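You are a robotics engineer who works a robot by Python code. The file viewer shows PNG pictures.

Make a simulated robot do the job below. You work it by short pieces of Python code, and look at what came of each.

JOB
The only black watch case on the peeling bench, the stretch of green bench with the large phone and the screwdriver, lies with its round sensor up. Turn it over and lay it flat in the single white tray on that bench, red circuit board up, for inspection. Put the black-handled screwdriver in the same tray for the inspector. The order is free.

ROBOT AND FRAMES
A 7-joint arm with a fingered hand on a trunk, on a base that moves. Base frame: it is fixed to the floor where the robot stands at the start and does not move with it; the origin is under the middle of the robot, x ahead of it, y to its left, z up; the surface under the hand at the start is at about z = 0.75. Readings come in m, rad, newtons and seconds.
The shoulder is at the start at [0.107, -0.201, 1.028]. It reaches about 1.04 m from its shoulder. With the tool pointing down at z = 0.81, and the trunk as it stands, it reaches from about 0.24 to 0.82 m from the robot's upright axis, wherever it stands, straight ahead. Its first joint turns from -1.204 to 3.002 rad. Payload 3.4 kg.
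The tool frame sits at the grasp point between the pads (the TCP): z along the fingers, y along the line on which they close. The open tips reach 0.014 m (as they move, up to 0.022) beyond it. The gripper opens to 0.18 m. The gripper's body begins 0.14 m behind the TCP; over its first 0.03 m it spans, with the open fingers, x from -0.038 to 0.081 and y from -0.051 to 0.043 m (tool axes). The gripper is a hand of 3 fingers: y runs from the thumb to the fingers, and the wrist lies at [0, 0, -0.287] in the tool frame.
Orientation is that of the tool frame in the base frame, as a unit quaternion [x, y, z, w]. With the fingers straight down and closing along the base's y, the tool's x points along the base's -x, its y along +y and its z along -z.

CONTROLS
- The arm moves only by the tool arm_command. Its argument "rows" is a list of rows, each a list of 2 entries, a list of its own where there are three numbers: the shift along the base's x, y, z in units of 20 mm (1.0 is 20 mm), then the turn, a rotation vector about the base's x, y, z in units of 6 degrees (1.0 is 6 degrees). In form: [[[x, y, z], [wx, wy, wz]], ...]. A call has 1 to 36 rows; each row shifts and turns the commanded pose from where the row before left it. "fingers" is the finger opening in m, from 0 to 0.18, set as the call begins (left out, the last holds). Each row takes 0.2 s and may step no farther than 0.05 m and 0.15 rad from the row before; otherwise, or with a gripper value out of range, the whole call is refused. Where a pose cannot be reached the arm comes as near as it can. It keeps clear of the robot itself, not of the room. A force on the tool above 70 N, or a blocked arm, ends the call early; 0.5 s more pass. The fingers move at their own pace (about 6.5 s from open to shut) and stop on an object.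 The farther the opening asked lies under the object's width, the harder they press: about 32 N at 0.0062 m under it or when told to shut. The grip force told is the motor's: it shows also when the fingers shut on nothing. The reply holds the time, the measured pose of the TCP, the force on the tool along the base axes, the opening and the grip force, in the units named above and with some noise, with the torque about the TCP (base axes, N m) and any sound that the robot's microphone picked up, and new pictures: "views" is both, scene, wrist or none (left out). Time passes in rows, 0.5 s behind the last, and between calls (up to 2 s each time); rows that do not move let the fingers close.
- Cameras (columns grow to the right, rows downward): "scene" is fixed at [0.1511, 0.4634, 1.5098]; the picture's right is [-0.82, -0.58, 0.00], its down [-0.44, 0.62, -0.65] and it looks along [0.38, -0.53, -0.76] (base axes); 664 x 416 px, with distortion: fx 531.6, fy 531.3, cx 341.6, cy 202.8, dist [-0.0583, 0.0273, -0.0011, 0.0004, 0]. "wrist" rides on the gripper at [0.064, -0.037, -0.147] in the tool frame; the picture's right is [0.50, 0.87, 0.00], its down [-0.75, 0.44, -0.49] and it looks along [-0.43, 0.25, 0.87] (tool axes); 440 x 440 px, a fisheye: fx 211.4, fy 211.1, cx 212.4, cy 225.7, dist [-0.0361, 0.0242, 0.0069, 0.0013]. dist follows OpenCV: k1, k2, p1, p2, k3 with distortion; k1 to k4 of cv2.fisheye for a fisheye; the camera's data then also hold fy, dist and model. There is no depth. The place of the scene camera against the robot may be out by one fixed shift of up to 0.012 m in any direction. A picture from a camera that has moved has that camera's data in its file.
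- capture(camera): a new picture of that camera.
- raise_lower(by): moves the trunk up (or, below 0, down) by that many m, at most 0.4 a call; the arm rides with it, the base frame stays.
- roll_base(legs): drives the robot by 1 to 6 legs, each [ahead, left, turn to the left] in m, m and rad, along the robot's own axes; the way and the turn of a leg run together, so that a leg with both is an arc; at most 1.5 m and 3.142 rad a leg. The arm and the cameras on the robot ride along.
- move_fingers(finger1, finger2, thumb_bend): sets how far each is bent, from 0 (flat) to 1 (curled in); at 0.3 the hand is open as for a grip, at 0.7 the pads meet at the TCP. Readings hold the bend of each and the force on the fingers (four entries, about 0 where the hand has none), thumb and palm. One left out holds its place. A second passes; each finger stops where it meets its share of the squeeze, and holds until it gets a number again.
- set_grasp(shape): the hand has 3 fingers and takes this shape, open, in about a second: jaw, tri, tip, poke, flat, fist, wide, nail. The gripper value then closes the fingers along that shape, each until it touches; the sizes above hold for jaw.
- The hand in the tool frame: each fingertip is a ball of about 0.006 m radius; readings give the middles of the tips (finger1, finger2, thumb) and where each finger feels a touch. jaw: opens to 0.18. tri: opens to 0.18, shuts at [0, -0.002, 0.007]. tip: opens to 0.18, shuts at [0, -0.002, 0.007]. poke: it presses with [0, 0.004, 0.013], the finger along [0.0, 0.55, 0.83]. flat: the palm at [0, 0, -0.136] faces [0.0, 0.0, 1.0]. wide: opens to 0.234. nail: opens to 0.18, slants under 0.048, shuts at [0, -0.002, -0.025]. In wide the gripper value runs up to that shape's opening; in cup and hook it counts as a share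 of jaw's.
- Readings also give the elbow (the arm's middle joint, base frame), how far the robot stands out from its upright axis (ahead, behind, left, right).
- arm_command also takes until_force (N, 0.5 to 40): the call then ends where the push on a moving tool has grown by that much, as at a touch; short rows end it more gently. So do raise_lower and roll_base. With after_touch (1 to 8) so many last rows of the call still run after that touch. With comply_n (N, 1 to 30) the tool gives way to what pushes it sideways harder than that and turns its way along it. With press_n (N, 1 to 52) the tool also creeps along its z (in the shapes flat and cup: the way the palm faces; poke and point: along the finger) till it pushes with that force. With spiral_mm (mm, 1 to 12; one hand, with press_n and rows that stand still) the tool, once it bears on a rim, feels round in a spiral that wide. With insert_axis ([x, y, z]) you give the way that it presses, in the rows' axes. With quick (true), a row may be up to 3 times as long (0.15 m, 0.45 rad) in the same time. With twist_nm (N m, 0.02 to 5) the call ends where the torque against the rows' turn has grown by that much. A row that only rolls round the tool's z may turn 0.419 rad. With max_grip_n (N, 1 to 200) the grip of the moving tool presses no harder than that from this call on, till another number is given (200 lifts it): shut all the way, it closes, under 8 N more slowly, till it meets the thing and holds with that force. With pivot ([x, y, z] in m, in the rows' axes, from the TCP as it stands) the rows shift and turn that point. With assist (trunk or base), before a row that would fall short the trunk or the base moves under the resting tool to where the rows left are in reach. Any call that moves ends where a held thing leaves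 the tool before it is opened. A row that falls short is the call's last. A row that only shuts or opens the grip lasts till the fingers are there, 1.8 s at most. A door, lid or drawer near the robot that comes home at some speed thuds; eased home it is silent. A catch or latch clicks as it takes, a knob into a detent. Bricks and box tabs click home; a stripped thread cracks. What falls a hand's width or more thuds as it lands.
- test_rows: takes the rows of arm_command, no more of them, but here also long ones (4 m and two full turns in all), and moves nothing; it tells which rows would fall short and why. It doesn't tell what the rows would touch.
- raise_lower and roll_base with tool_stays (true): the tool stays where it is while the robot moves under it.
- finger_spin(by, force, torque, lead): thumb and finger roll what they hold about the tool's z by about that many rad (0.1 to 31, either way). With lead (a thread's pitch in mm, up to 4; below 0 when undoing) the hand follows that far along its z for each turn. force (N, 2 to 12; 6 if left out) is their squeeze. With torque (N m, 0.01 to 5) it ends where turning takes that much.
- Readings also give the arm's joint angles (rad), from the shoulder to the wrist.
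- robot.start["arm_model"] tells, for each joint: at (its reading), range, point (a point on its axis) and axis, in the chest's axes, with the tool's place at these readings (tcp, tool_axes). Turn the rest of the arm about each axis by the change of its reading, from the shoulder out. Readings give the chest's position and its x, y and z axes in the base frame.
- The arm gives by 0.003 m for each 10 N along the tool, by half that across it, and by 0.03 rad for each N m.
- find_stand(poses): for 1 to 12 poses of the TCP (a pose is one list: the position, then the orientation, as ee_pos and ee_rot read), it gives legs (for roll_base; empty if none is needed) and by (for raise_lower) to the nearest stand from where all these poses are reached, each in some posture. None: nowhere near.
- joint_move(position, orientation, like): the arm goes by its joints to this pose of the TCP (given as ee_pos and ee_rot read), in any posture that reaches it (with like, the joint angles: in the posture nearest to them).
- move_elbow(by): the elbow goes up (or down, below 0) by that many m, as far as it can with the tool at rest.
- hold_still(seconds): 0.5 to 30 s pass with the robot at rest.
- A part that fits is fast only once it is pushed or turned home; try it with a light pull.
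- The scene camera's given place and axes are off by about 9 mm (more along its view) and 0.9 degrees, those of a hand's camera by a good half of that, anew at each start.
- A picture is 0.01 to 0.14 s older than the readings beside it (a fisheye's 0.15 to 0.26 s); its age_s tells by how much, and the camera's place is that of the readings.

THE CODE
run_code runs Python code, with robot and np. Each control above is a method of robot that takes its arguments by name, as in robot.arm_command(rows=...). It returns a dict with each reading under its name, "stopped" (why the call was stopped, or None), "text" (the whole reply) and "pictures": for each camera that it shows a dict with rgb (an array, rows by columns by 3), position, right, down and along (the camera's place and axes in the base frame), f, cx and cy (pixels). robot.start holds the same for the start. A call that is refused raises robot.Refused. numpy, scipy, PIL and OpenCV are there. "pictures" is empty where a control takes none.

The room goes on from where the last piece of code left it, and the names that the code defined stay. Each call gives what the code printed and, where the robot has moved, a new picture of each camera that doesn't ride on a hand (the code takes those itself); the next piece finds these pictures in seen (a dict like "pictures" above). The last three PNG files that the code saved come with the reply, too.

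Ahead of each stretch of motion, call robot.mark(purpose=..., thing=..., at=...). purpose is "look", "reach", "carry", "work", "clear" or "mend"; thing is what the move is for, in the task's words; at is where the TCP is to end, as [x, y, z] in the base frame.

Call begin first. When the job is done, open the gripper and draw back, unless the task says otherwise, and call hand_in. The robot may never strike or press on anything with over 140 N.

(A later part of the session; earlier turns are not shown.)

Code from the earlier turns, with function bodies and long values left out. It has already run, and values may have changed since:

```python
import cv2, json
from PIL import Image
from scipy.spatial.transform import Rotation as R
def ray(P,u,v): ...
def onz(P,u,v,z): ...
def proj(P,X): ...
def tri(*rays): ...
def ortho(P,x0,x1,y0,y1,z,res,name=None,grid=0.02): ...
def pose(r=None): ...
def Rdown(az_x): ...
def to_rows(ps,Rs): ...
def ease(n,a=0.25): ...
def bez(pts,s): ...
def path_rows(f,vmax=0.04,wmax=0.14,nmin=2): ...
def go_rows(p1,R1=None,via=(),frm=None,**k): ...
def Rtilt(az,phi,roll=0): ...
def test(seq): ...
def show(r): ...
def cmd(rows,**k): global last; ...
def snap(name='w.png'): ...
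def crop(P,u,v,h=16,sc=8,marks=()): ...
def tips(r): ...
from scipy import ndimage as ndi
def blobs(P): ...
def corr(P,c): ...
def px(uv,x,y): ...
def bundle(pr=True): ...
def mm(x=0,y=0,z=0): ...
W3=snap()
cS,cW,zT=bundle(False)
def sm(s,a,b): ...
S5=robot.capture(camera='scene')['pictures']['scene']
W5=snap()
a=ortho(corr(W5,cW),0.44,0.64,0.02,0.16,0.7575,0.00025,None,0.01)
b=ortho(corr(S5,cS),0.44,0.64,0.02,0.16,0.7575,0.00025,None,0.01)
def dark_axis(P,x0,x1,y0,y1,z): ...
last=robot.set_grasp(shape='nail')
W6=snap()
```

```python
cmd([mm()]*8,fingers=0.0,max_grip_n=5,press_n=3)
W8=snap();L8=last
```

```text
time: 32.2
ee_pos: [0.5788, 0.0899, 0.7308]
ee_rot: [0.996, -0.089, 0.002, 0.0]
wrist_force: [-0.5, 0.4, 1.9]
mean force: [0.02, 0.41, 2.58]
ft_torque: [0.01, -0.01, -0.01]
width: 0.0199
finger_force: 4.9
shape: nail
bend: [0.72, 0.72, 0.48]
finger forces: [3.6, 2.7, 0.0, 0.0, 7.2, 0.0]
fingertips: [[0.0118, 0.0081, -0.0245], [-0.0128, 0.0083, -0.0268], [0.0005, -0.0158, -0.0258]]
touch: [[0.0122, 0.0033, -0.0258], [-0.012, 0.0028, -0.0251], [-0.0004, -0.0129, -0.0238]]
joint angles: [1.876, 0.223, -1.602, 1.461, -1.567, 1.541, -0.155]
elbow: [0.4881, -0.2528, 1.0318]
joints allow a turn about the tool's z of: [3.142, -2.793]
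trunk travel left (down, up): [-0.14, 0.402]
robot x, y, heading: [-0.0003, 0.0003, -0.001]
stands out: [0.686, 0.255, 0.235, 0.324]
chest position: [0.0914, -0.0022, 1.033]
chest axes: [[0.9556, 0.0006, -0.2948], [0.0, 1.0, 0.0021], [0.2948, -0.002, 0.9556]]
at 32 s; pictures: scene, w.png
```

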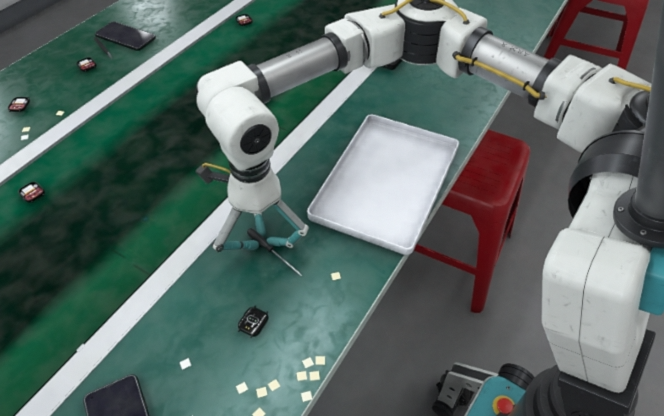

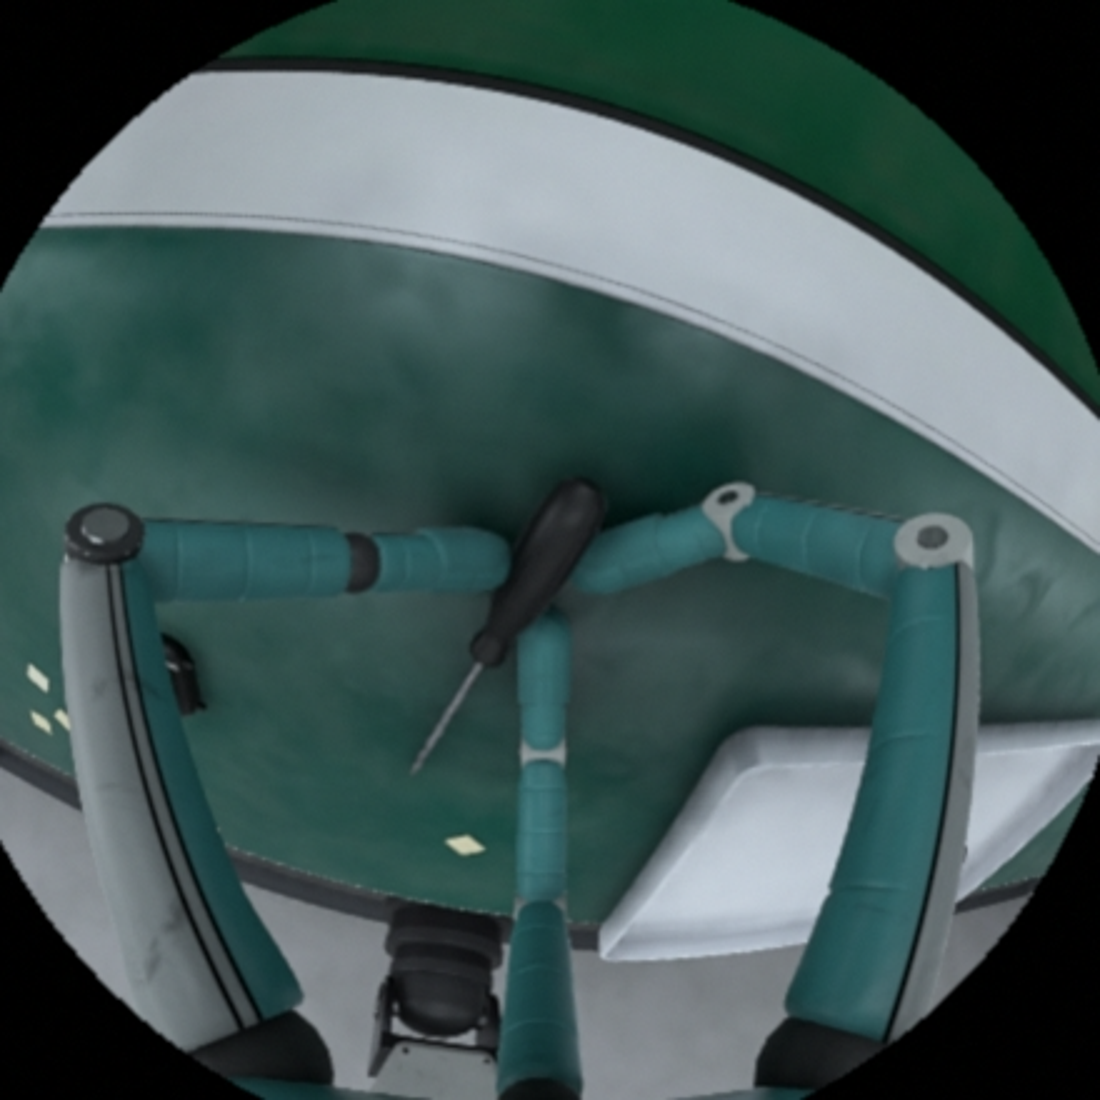

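```python
robot.mark(purpose='carry',thing='black-handled screwdriver',at=[0.50,-0.075,0.737])
cmd([mm(z=4)]+[mm(z=8)]*5+[mm(z=4)])
W9=snap();L9=last
```

```text
time: 34.0
ee_pos: [0.58, 0.089, 0.7774]
ee_rot: [0.996, -0.089, 0.002, 0.001]
wrist_force: [-0.3, 0.2, -0.2]
ft_torque: [-0.02, -0.01, 0.01]
width: 0.0199
finger_force: 5.0
shape: nail
bend: [0.72, 0.72, 0.48]
finger forces: [3.2, 2.4, 0.1, 0.0, 5.6, 0.1]
fingertips: [[0.0117, 0.0072, -0.0262], [-0.0128, 0.0072, -0.0261], [0.0, -0.0174, -0.0259]]
touch: [[0.0122, 0.0025, -0.0266], [-0.0121, 0.0037, -0.024], [0.0003, -0.0126, -0.0255]]
joint angles: [1.934, 0.223, -1.56, 1.456, -1.518, 1.602, -0.159]
elbow: [0.4877, -0.2553, 1.0558]
joints allow a turn about the tool's z of: [3.142, -2.793]
trunk travel left (down, up): [-0.14, 0.402]
robot x, y, heading: [-0.0003, 0.0003, -0.001]
stands out: [0.687, 0.255, 0.235, 0.323]
chest position: [0.0918, -0.0021, 1.033]
chest axes: [[0.9555, 0.0006, -0.2951], [0.0, 1.0, 0.0021], [0.2951, -0.002, 0.9555]]
at 34 s; pictures: scene, w.png
```

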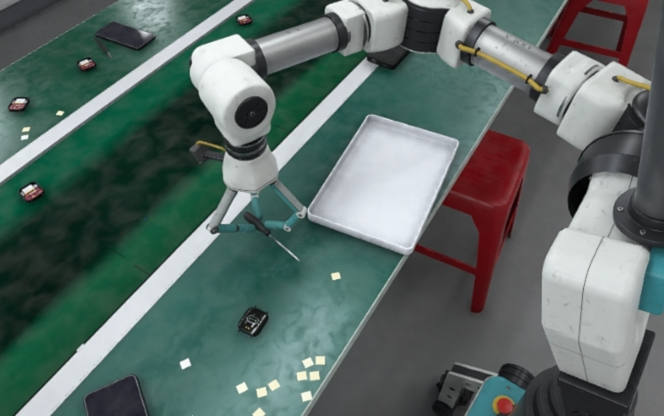

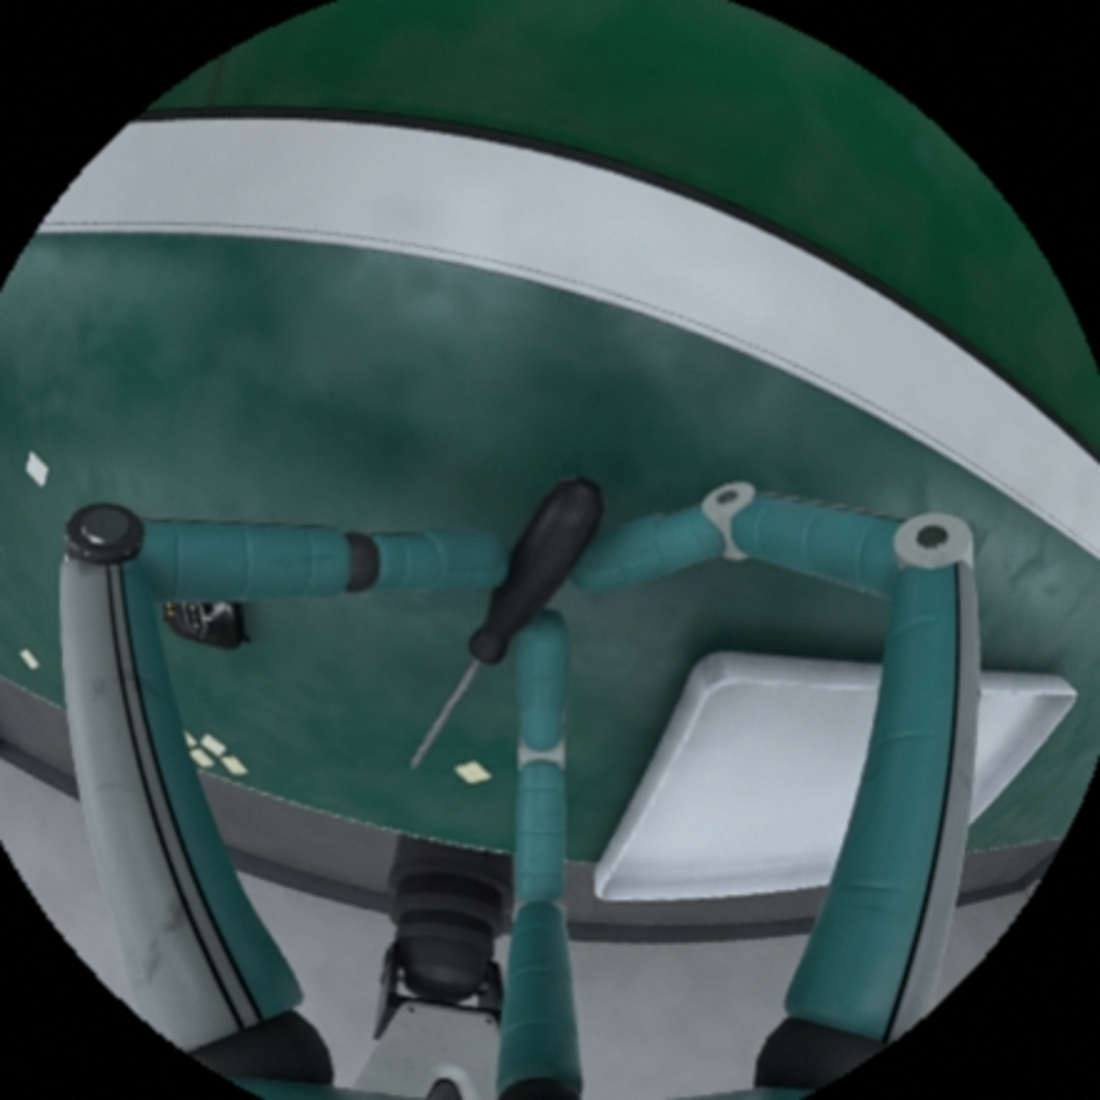

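```python
robot.mark(purpose='carry',thing='black-handled screwdriver',at=[0.498,-0.083,0.735])
p0,_=pose()
cmd(go_rows([0.498,-0.083,0.748],Rdown(-3),via=[p0+[-0.03,-0.07,0.008],[0.498,-0.083,0.795],[0.498,-0.083,0.78]],vmax=0.028))
if not last['stopped']:
    cmd([mm(z=-3),mm(z=-3)]+[mm(z=-1)]*14,until_force=2.5)
W10=snap();L10=last
```

```text
time: 37.5
ee_pos: [0.4972, -0.0822, 0.7478]
ee_rot: [1.0, -0.029, 0.0, 0.0]
wrist_force: [0.5, 0.0, -0.2]
ft_torque: [0.01, -0.01, -0.03]
width: 0.0199
finger_force: 4.8
shape: nail
bend: [0.72, 0.72, 0.48]
finger forces: [3.1, 2.4, 0.0, 0.1, 5.6, 0.0]
fingertips: [[0.0117, 0.0072, -0.0262], [-0.0128, 0.0072, -0.0261], [0.0, -0.0174, -0.0259]]
touch: [[0.0115, 0.003, -0.0255], [-0.0115, 0.0036, -0.0244], [0.001, -0.0129, -0.0253]]
joint angles: [1.887, 0.712, -1.566, 1.979, -1.555, 1.583, -0.248]
elbow: [0.4188, -0.4255, 1.0358]
joints allow a turn about the tool's z of: [3.142, -2.618]
trunk travel left (down, up): [-0.14, 0.402]
robot x, y, heading: [-0.0003, 0.0003, -0.001]
stands out: [0.606, 0.255, 0.235, 0.499]
chest position: [0.0932, -0.0048, 1.0332]
chest axes: [[0.9556, 0.0011, -0.2946], [0.0, 1.0, 0.0037], [0.2946, -0.0035, 0.9556]]
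time: 40.5
ee_pos: [0.4977, -0.0828, 0.735]
ee_rot: [1.0, -0.028, 0.0, 0.0]
wrist_force: [-0.2, -1.4, 0.7]
ft_torque: [-0.02, -0.01, -0.01]
width: 0.0202
finger_force: 4.8
shape: nail
bend: [0.72, 0.72, 0.48]
finger forces: [3.3, 2.8, 0.0, 0.0, 6.6, 0.0]
fingertips: [[0.0117, 0.0072, -0.0262], [-0.0128, 0.0072, -0.0261], [0.0, -0.0174, -0.0259]]
touch: [[0.0114, 0.0029, -0.0263], [-0.0118, 0.0026, -0.0249], [0.001, -0.0129, -0.0252]]
joint angles: [1.864, 0.712, -1.576, 1.977, -1.58, 1.566, -0.25]
elbow: [0.4202, -0.4277, 1.026]
joints allow a turn about the tool's z of: [3.142, -2.618]
trunk travel left (down, up): [-0.14, 0.402]
robot x, y, heading: [-0.0003, 0.0003, -0.001]
stands out: [0.606, 0.255, 0.235, 0.499]
chest position: [0.093, -0.0048, 1.0332]
chest axes: [[0.9556, 0.0011, -0.2945], [0.0, 1.0, 0.0037], [0.2945, -0.0035, 0.9556]]
stopped in row 13: the force on the tool changed by as much as was asked; the commanded pose now lies on the row's line, as far along as the tool got
at 41 s; pictures: scene, w.png
```

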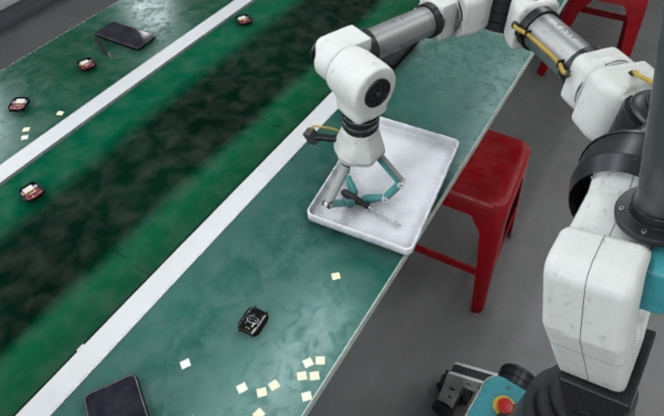

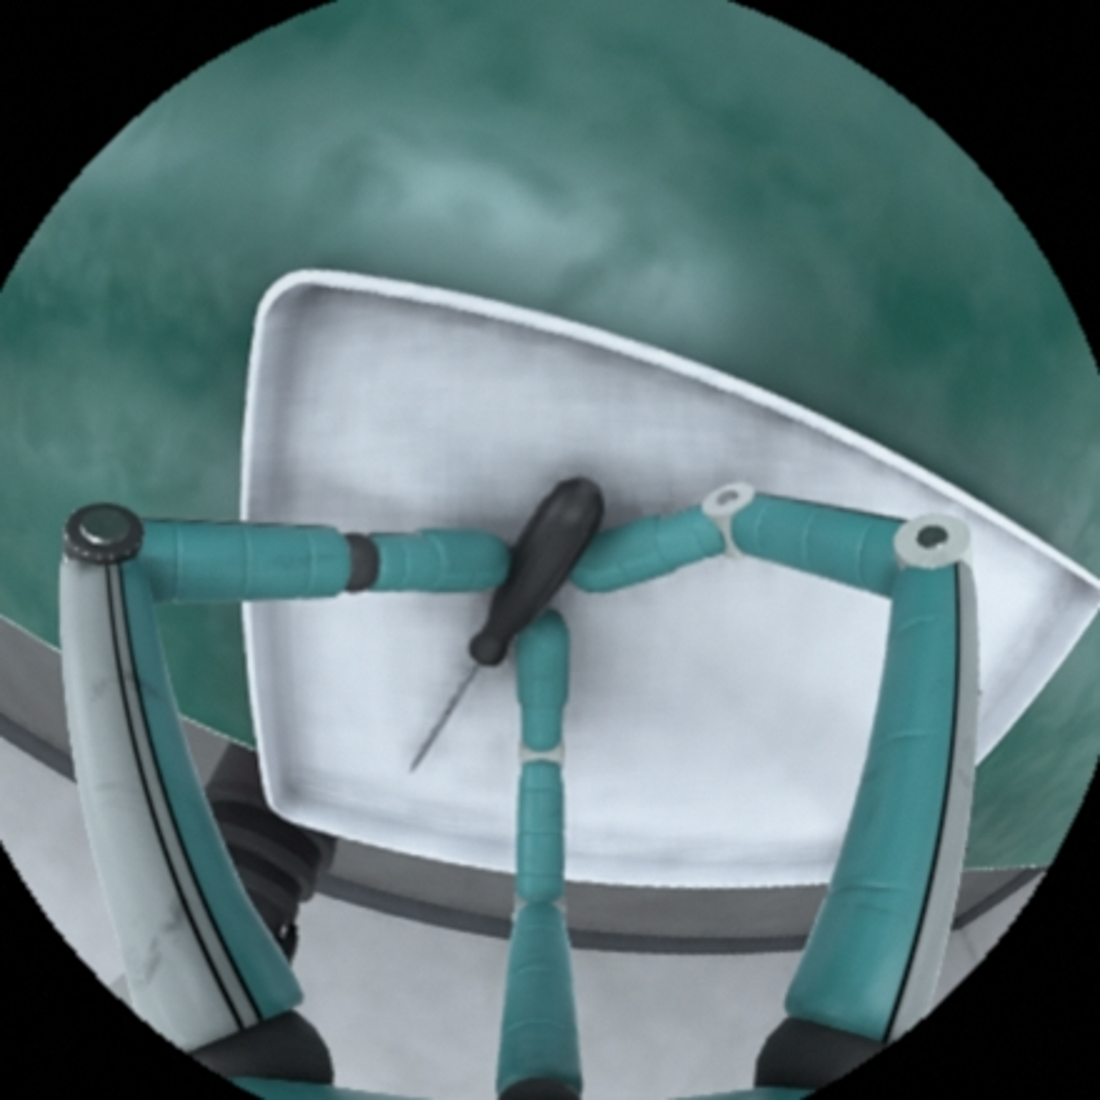

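```python
robot.mark(purpose='clear',thing='black-handled screwdriver',at=[0.498,-0.07,0.83])
cmd([mm()],fingers=0.038)
p0,_=pose()
cmd(go_rows([0.498,-0.07,0.83],via=[p0+[0,0,0.03],p0+[0,0,0.07]],vmax=0.025))
W11=snap()
```

```text
time: 42.2
ee_pos: [0.4966, -0.0826, 0.7358]
ee_rot: [1.0, -0.028, 0.001, -0.001]
wrist_force: [0.0, 1.2, 3.5]
mean force: [-0.14, -0.19, 1.55]
ft_torque: [0.06, -0.01, 0.02]
width: 0.0421
finger_force: 0.0
shape: nail
bend: [0.67, 0.67, 0.48]
finger forces: [0.0, 0.1, 0.1, 0.0, 3.0, 0.0]
fingertips: [[0.0228, 0.0141, -0.0245], [-0.0217, 0.0138, -0.0257], [0.0005, -0.0301, -0.0251]]
touch: [-, -, [-0.0003, -0.029, -0.0183]]
joint angles: [1.864, 0.714, -1.574, 1.977, -1.578, 1.566, -0.25]
elbow: [0.4202, -0.4277, 1.026]
joints allow a turn about the tool's z of: [3.142, -2.618]
trunk travel left (down, up): [-0.14, 0.402]
robot x, y, heading: [-0.0003, 0.0003, -0.001]
stands out: [0.606, 0.255, 0.235, 0.499]
chest position: [0.0929, -0.0048, 1.0333]
chest axes: [[0.9557, 0.0011, -0.2943], [0.0, 1.0, 0.0037], [0.2943, -0.0035, 0.9557]]
time: 43.9
ee_pos: [0.4984, -0.0691, 0.8285]
ee_rot: [1.0, -0.028, 0.0, 0.0]
wrist_force: [-0.1, 0.2, -0.1]
ft_torque: [-0.01, 0.03, -0.03]
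width: 0.0384
finger_force: 0.1
shape: nail
bend: [0.67, 0.67, 0.48]
finger forces: [0.1, 0.0, 0.0, 0.0, 0.0, 0.0]
fingertips: [[0.0228, 0.0141, -0.0245], [-0.0217, 0.0138, -0.0257], [0.0001, -0.0255, -0.0247]]
joint angles: [1.986, 0.663, -1.473, 1.932, -1.426, 1.698, -0.23]
elbow: [0.4259, -0.4154, 1.0721]
joints allow a turn about the tool's z of: [3.316, -2.618]
trunk travel left (down, up): [-0.14, 0.402]
robot x, y, heading: [-0.0003, 0.0003, -0.001]
stands out: [0.608, 0.255, 0.235, 0.486]
chest position: [0.0932, -0.0047, 1.0332]
chest axes: [[0.9556, 0.001, -0.2946], [0.0001, 1.0, 0.0036], [0.2947, -0.0034, 0.9556]]
at 44 s; pictures: scene, w.png
```

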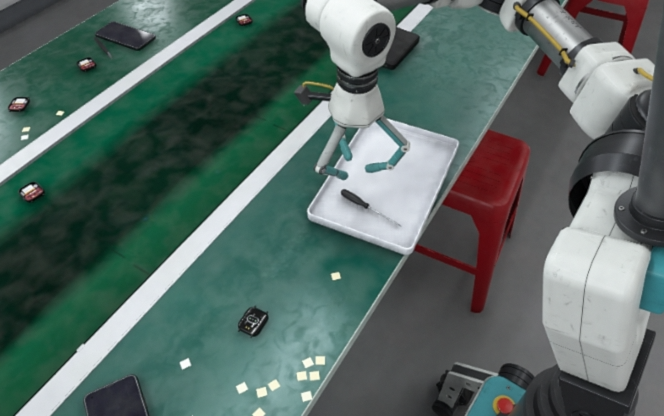

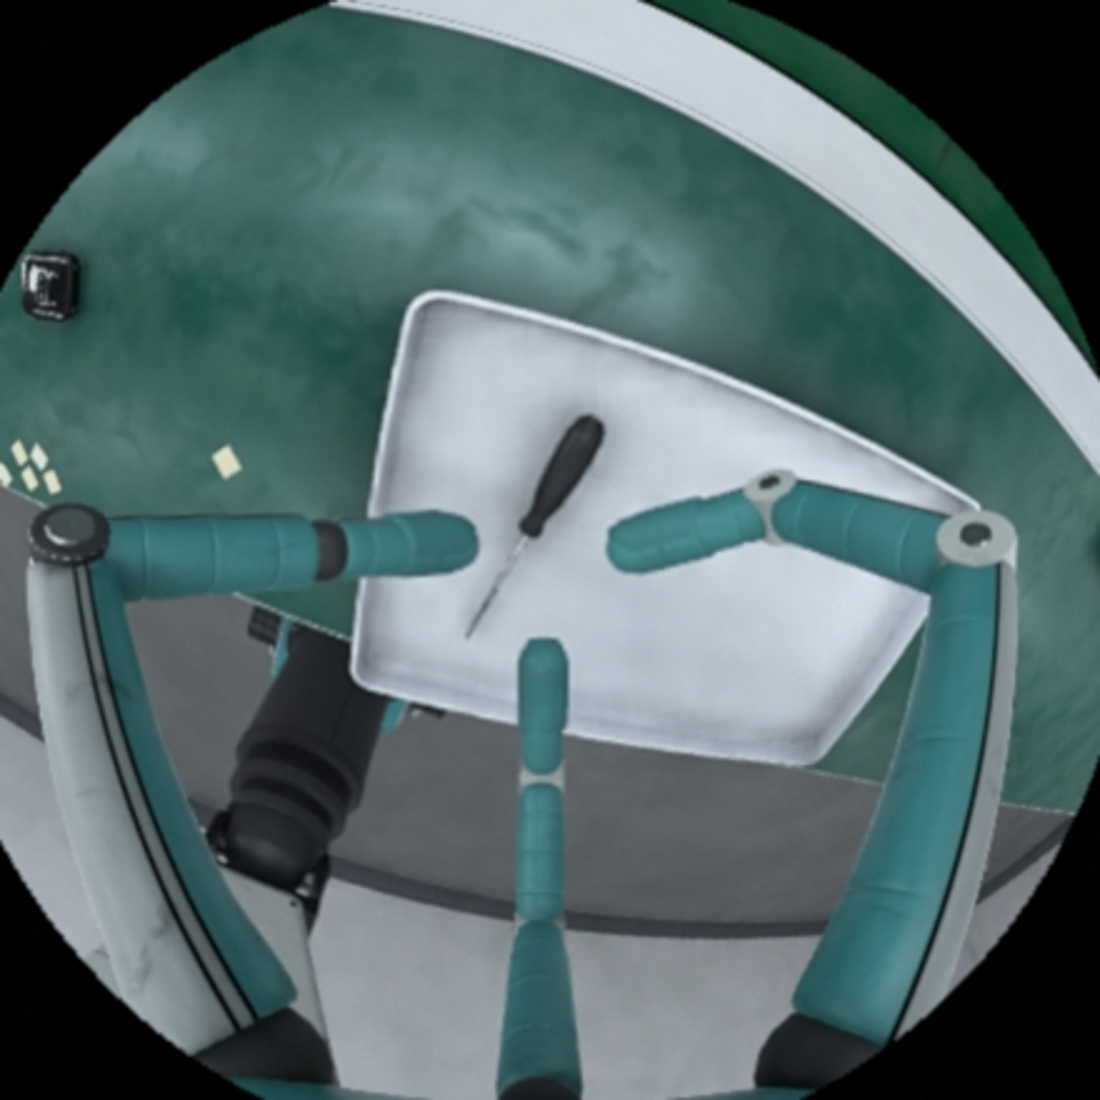

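```python
robot.mark(purpose='reach',thing='black watch case',at=[0.489,0.211,0.773])
last=robot.move_fingers(finger1=0.55,finger2=0.55,thumb_bend=1.0);print(last['text'])
W12=snap();L12=last
S12=robot.capture(camera='scene')['pictures']['scene']
Image.fromarray(S12['rgb'][50:210,270:450]).resize((1080,960),Image.BICUBIC).save('c.png')
```

```text
time: 45.2
ee_pos: [0.4984, -0.0689, 0.8284]
ee_rot: [1.0, -0.028, 0.0, 0.0]
wrist_force: [0.1, -1.0, -1.0]
mean force: [0.18, 0.04, 0.07]
ft_torque: [-0.02, 0.03, 0.0]
width: 0.0195
finger_force: 0.0
shape: fingers
bend: [0.7, 0.7, 0.48]
finger forces: [0.0, 0.0, 0.1, 0.1, 0.1, 0.0]
fingertips: [[0.0152, 0.0093, -0.0217], [-0.0151, 0.009, -0.0215], [-0.0002, -0.0226, -0.0204]]
joint angles: [1.986, 0.663, -1.473, 1.934, -1.426, 1.698, -0.23]
elbow: [0.4259, -0.4154, 1.0721]
trunk travel left (down, up): [-0.14, 0.402]
robot x, y, heading: [-0.0003, 0.0003, -0.001]
stands out: [0.608, 0.255, 0.235, 0.486]
chest position: [0.0932, -0.0047, 1.0333]
chest axes: [[0.9556, 0.0011, -0.2946], [0.0, 1.0, 0.0036], [0.2946, -0.0034, 0.9556]]
at 45 s; pictures: scene, w.png, c.png
```

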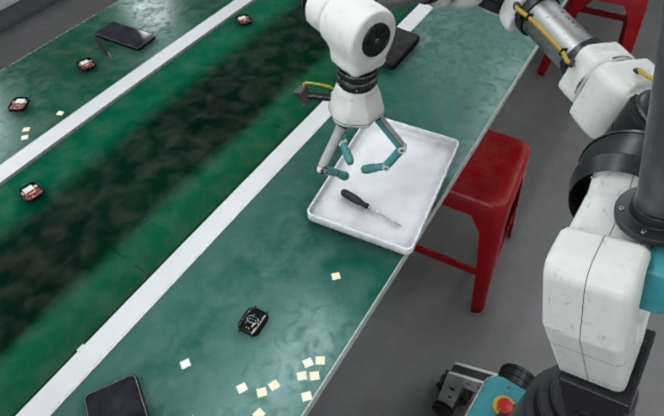

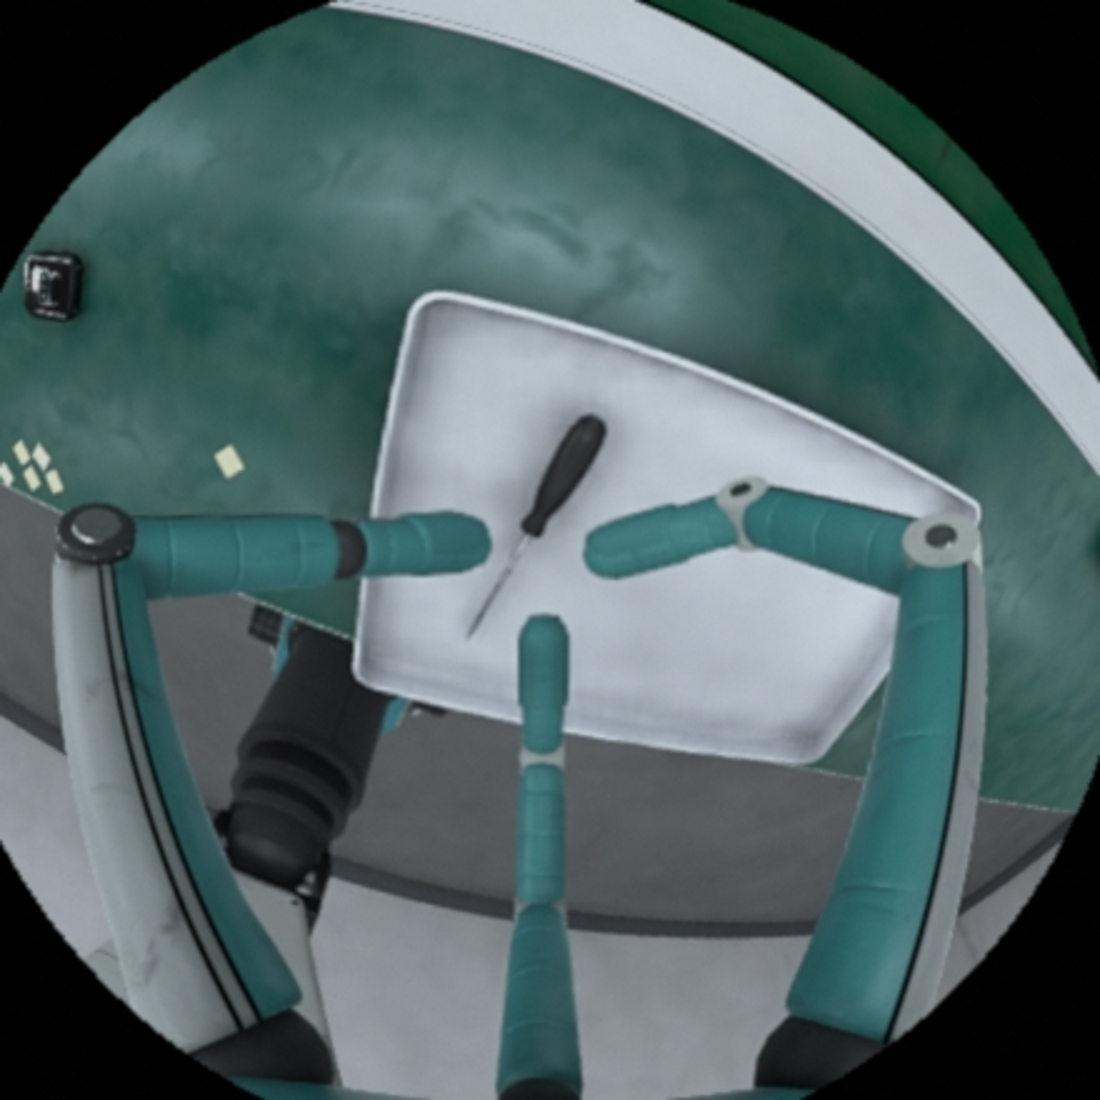

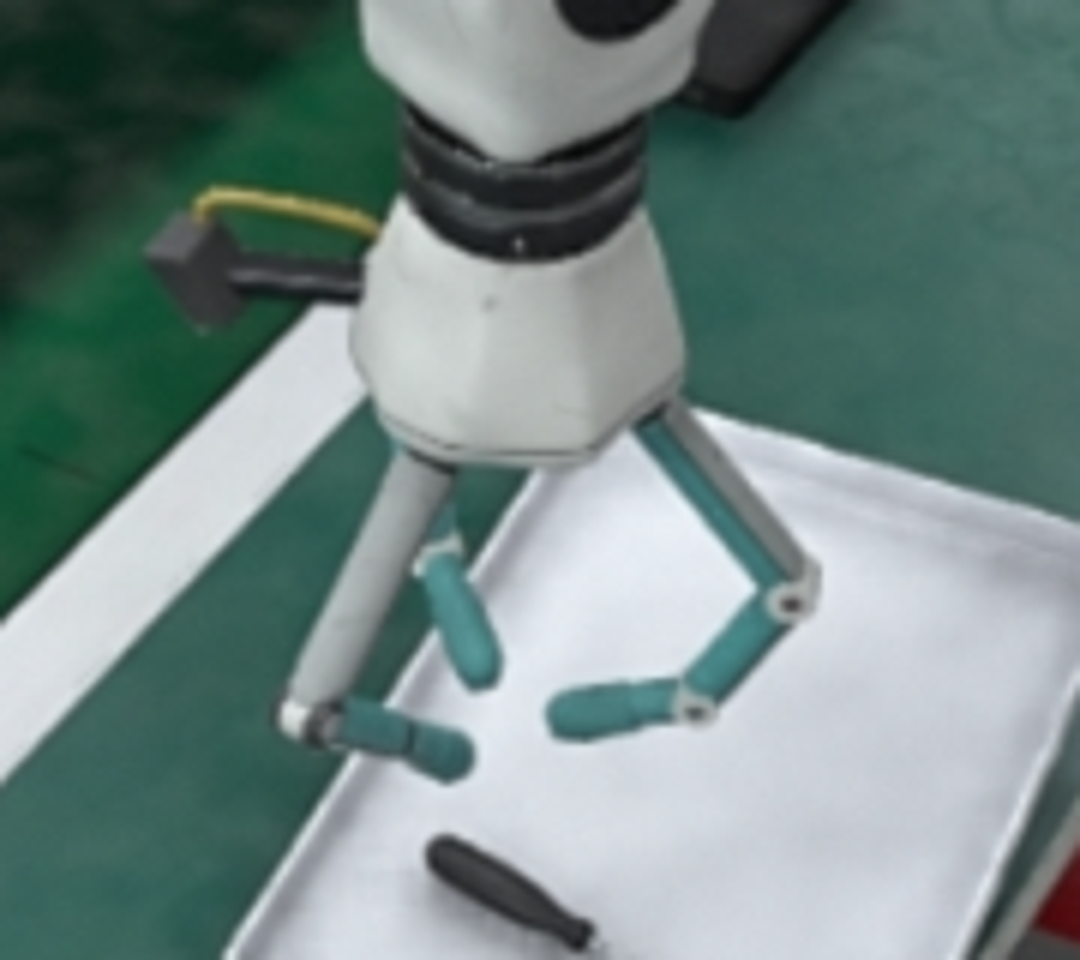

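```python
AZ=98.8
robot.mark(purpose='reach',thing='black watch case',at=[0.491,0.195,0.815])
rows=go_rows([0.491,0.195,0.815],Rtilt(AZ,28),via=[[0.495,0.1,0.87]],wmax=0.11)
print(len(rows));cmd(rows)
W13=snap();L13=last
def sview(r0,r1,c0,c1,sc,name='c.png'):
    P=robot.capture(camera='scene')['pictures']['scene']
    Image.fromarray(P['rgb'][r0:r1,c0:c1]).resize(((c1-c0)*sc,(r1-r0)*sc),Image.BICUBIC).save(name);return P
S13=sview(170,350,190,390,5)
```

```text
14
time: 48.7
ee_pos: [0.4912, 0.1945, 0.8151]
ee_rot: [0.855, 0.065, -0.039, -0.514]
wrist_force: [-0.6, -0.3, 0.6]
ft_torque: [0.02, 0.02, -0.01]
width: 0.0021
finger_force: 0.0
shape: fingers
bend: [0.7, 0.7, 0.59]
finger forces: [0.0, 0.0, 0.0, 0.0, 0.0, 0.0]
fingertips: [[0.0127, 0.0067, -0.011], [-0.012, 0.0069, -0.011], [-0.0003, -0.0046, -0.0106]]
joint angles: [1.353, 0.564, -1.227, 1.836, -1.302, 0.841, -0.777]
elbow: [0.4065, -0.3835, 0.8714]
joints allow a turn about the tool's z of: [5.934, -2.269]
trunk travel left (down, up): [-0.14, 0.402]
robot x, y, heading: [-0.0003, 0.0003, -0.001]
stands out: [0.64, 0.255, 0.235, 0.46]
chest position: [0.093, -0.0044, 1.0336]
chest axes: [[0.9558, 0.001, -0.294], [0.0, 1.0, 0.0033], [0.294, -0.0032, 0.9558]]
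at 49 s; pictures: scene, w.png, c.png
```

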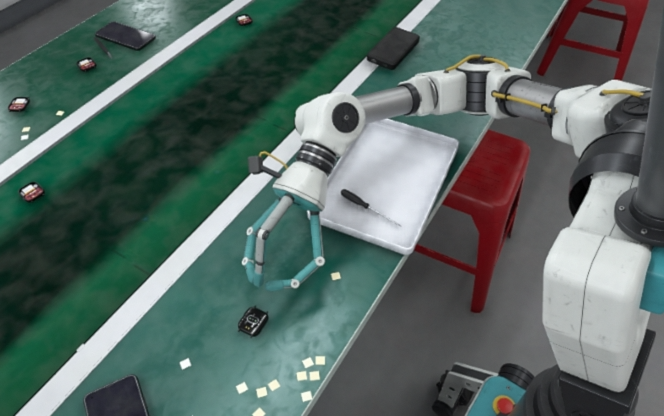

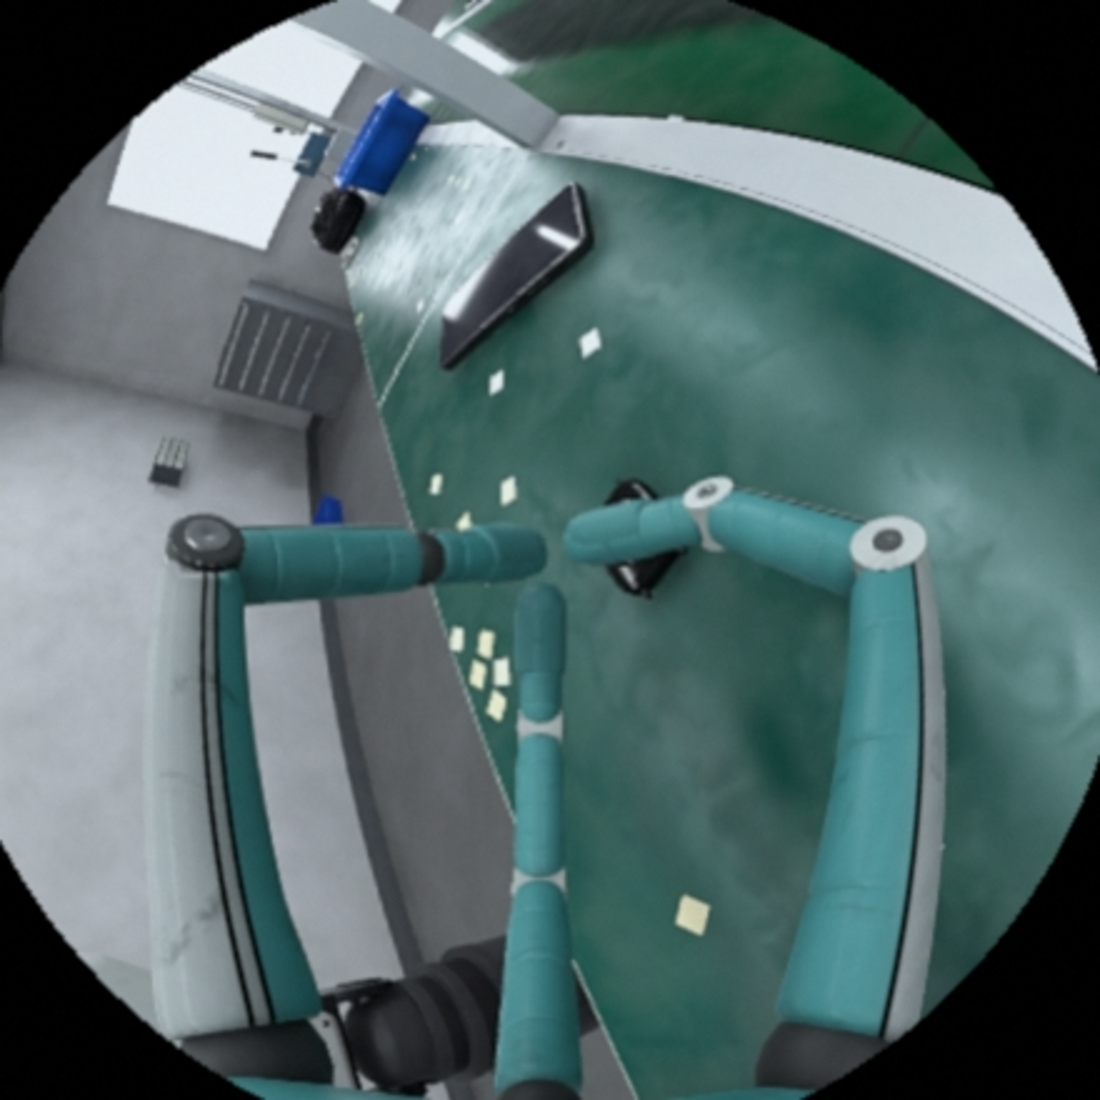

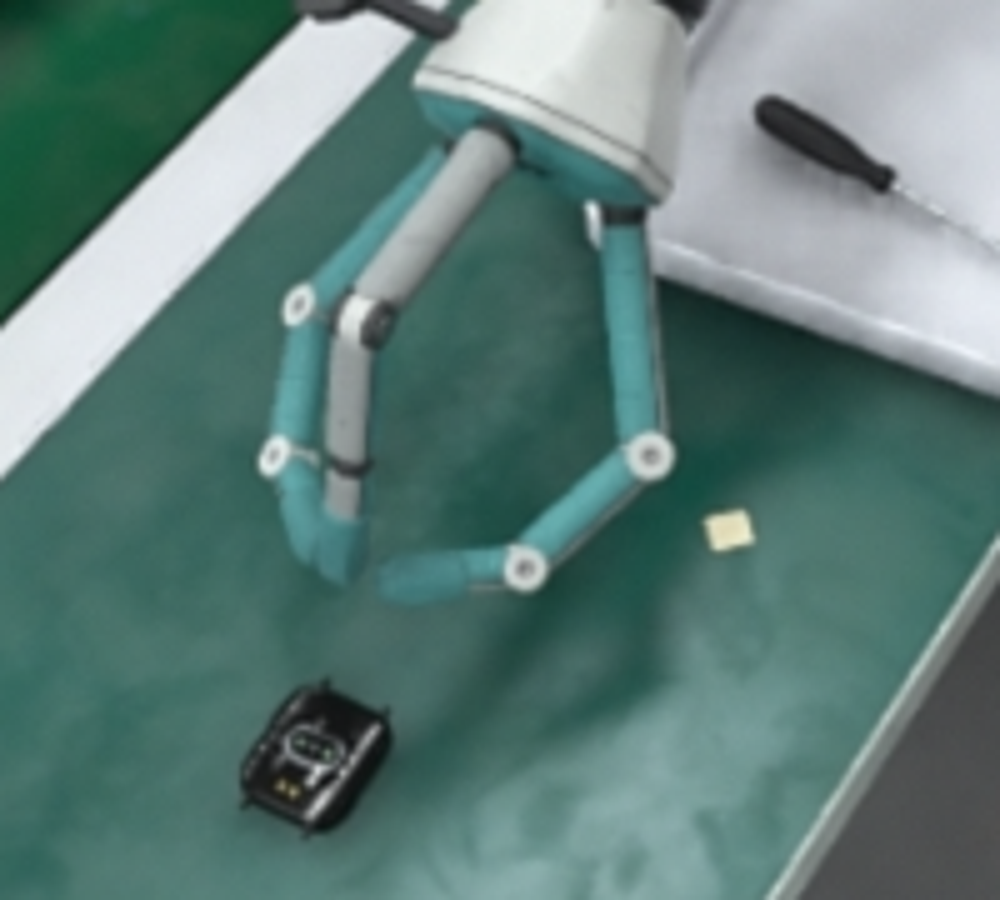

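```python
def brief(r): print({k:r.get(k) for k in ('stopped','time','ee_pos','wrist_force','width','finger_force','bend','finger forces','fingertips','touch')})
for i in range(2):
    last=robot.hold_still(seconds=3);brief(last)
W14=snap();S14=sview(170,350,190,390,5)
```

```text
{'stopped': None, 'time': 51.7, 'ee_pos': [0.4906, 0.1932, 0.8164], 'wrist_force': [0.4, 0.4, 0.0], 'width': 0.0166, 'finger_force': 0.1, 'bend': [0.62, 0.63, 1.0], 'finger forces': [0.0, 0.0, 0.0, 0.0, 0.0, 0.1], 'fingertips': [[0.0227, 0.0132, -0.001], [-0.0222, 0.0132, -0.0004], [0.0003, 0.0239, -0.0202]], 'touch': None}
{'stopped': None, 'time': 54.7, 'ee_pos': [0.4906, 0.1932, 0.8164], 'wrist_force': [-0.2, -0.5, 0.0], 'width': 0.0508, 'finger_force': 0.0, 'bend': [0.55, 0.55, 1.0], 'finger forces': [0.0, 0.0, 0.0, 0.0, 0.0, 0.0], 'fingertips': [[0.0345, 0.0201, 0.0066], [-0.0334, 0.0205, 0.0073], [-0.0004, 0.0531, -0.0379]], 'touch': None}
at 55 s; pictures: scene, w.png, c.png
```

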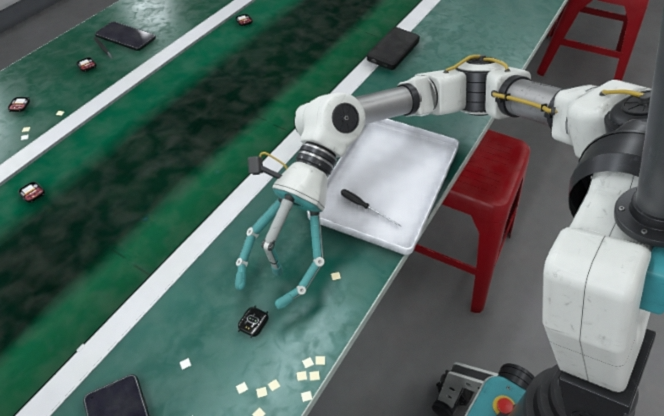

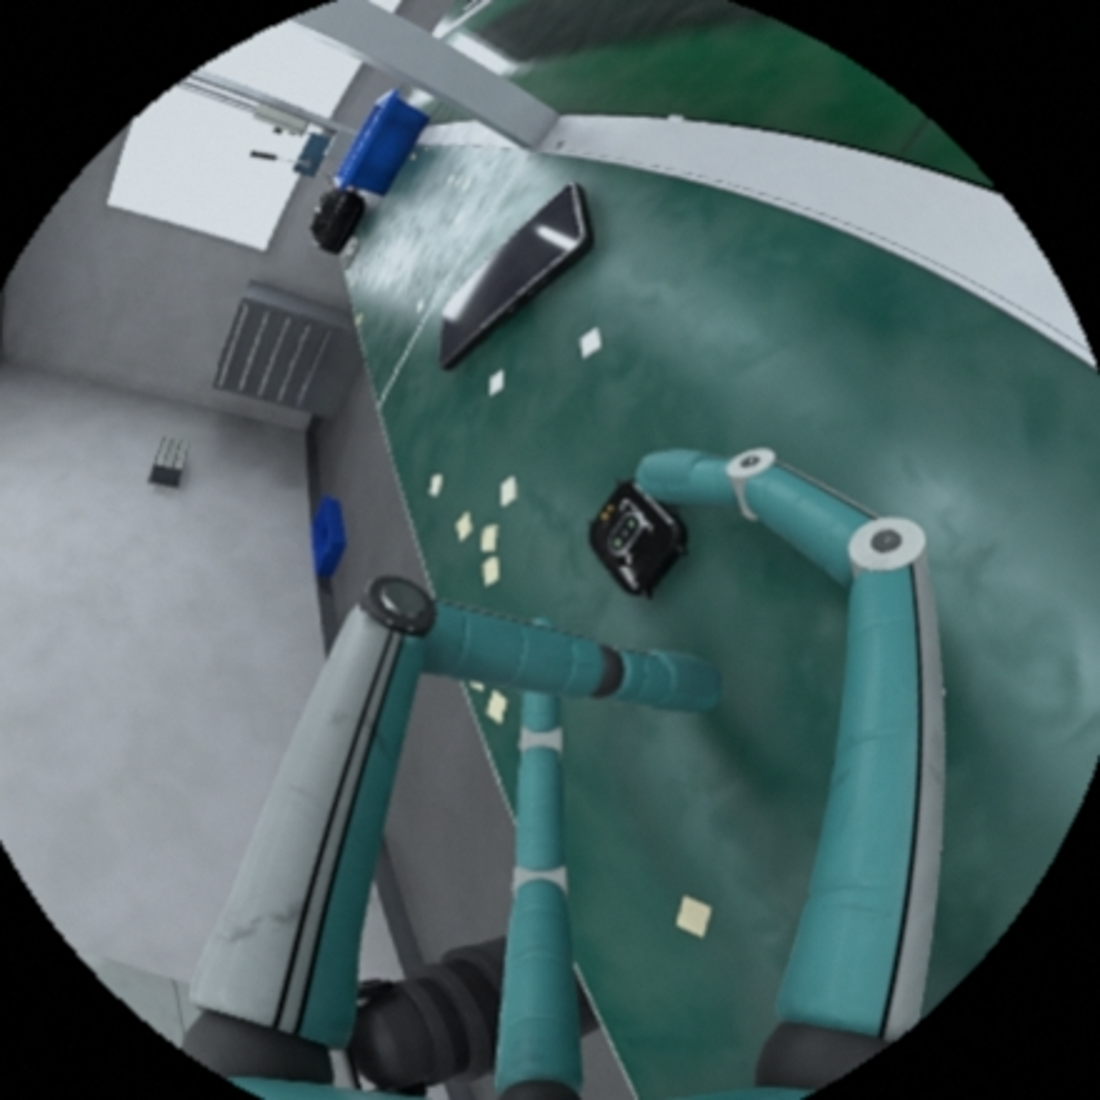

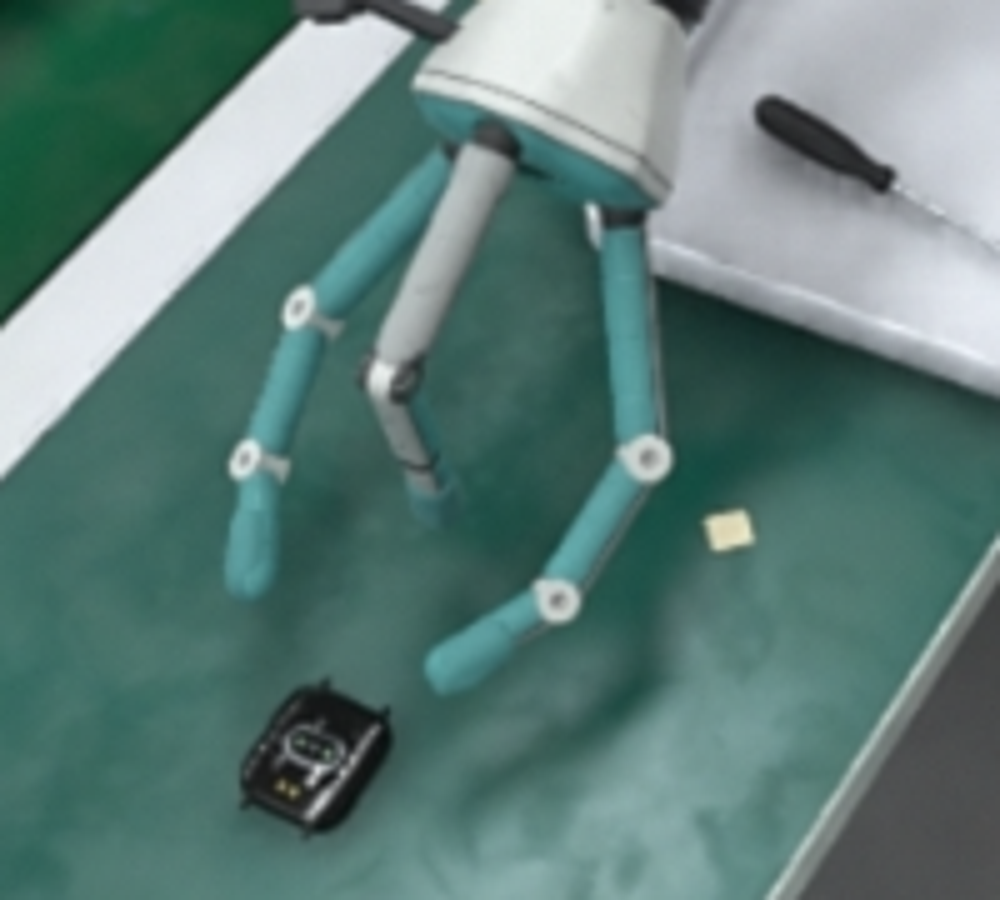

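```python
last=robot.hold_still(seconds=0.5);brief(last);L15=last
W15=snap();S15=sview(170,350,190,390,5)
p,Q=pose()
wc=np.array([0.4879,0.2175,0.75])
def wpts(par):
    cx,cy,az,L,Wd,rc,H,rt,rb=par;out=[]
    prof=[(rb*(1-np.sin(a)),rb*(1-np.cos(a))) for a in np.linspace(0,np.pi/2,4)]+[(rt*(1-np.cos(a)),H-rt+rt*np.sin(a)) for a in np.linspace(0,np.pi/2,5)]
    for ins,z in prof:
        for k,(sx,sy) in enumerate(((1,1),(-1,1),(-1,-1),(1,-1))):
            for a in np.linspace(0,np.pi/2,6)+k*np.pi/2:
                out.append([sx*(L/2-rc)+(rc-ins)*np.cos(a),sy*(Wd/2-rc)+(rc-ins)*np.sin(a),z])
    return R.from_rotvec([0,0,az]).apply(out)+[cx,cy,0.75]
par=[0.4879,0.2175,np.radians(98.8),0.044,0.036,0.009,0.011,0.003,0.001]
ims=[]
for P in (corr(S15,cS),corr(W3,cW),corr(W15,cW),corr(W12,cW)):
    uv=proj(P,wpts(par));hull=cv2.convexHull(uv.astype(np.float32))[:,0]
    ims.append(crop(P,*uv.mean(0),h=28,sc=9,marks=[tuple(x) for x in hull]))
Image.fromarray(np.vstack([np.hstack(ims[:2]),np.hstack(ims[2:])])).save('o1.png')
```

```text
{'stopped': None, 'time': 55.2, 'ee_pos': [0.4906, 0.1932, 0.8164], 'wrist_force': [0.6, -0.4, 0.0], 'width': 0.051, 'finger_force': 0.0, 'bend': [0.55, 0.55, 1.0], 'finger forces': [0.1, 0.0, 0.0, 0.0, 0.0, 0.0], 'fingertips': [[0.0345, 0.0201, 0.0066], [-0.0334, 0.0205, 0.0073], [0.0001, 0.0538, -0.0379]], 'touch': None}
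at 55 s; pictures: scene, w.png, c.png, o1.png
```

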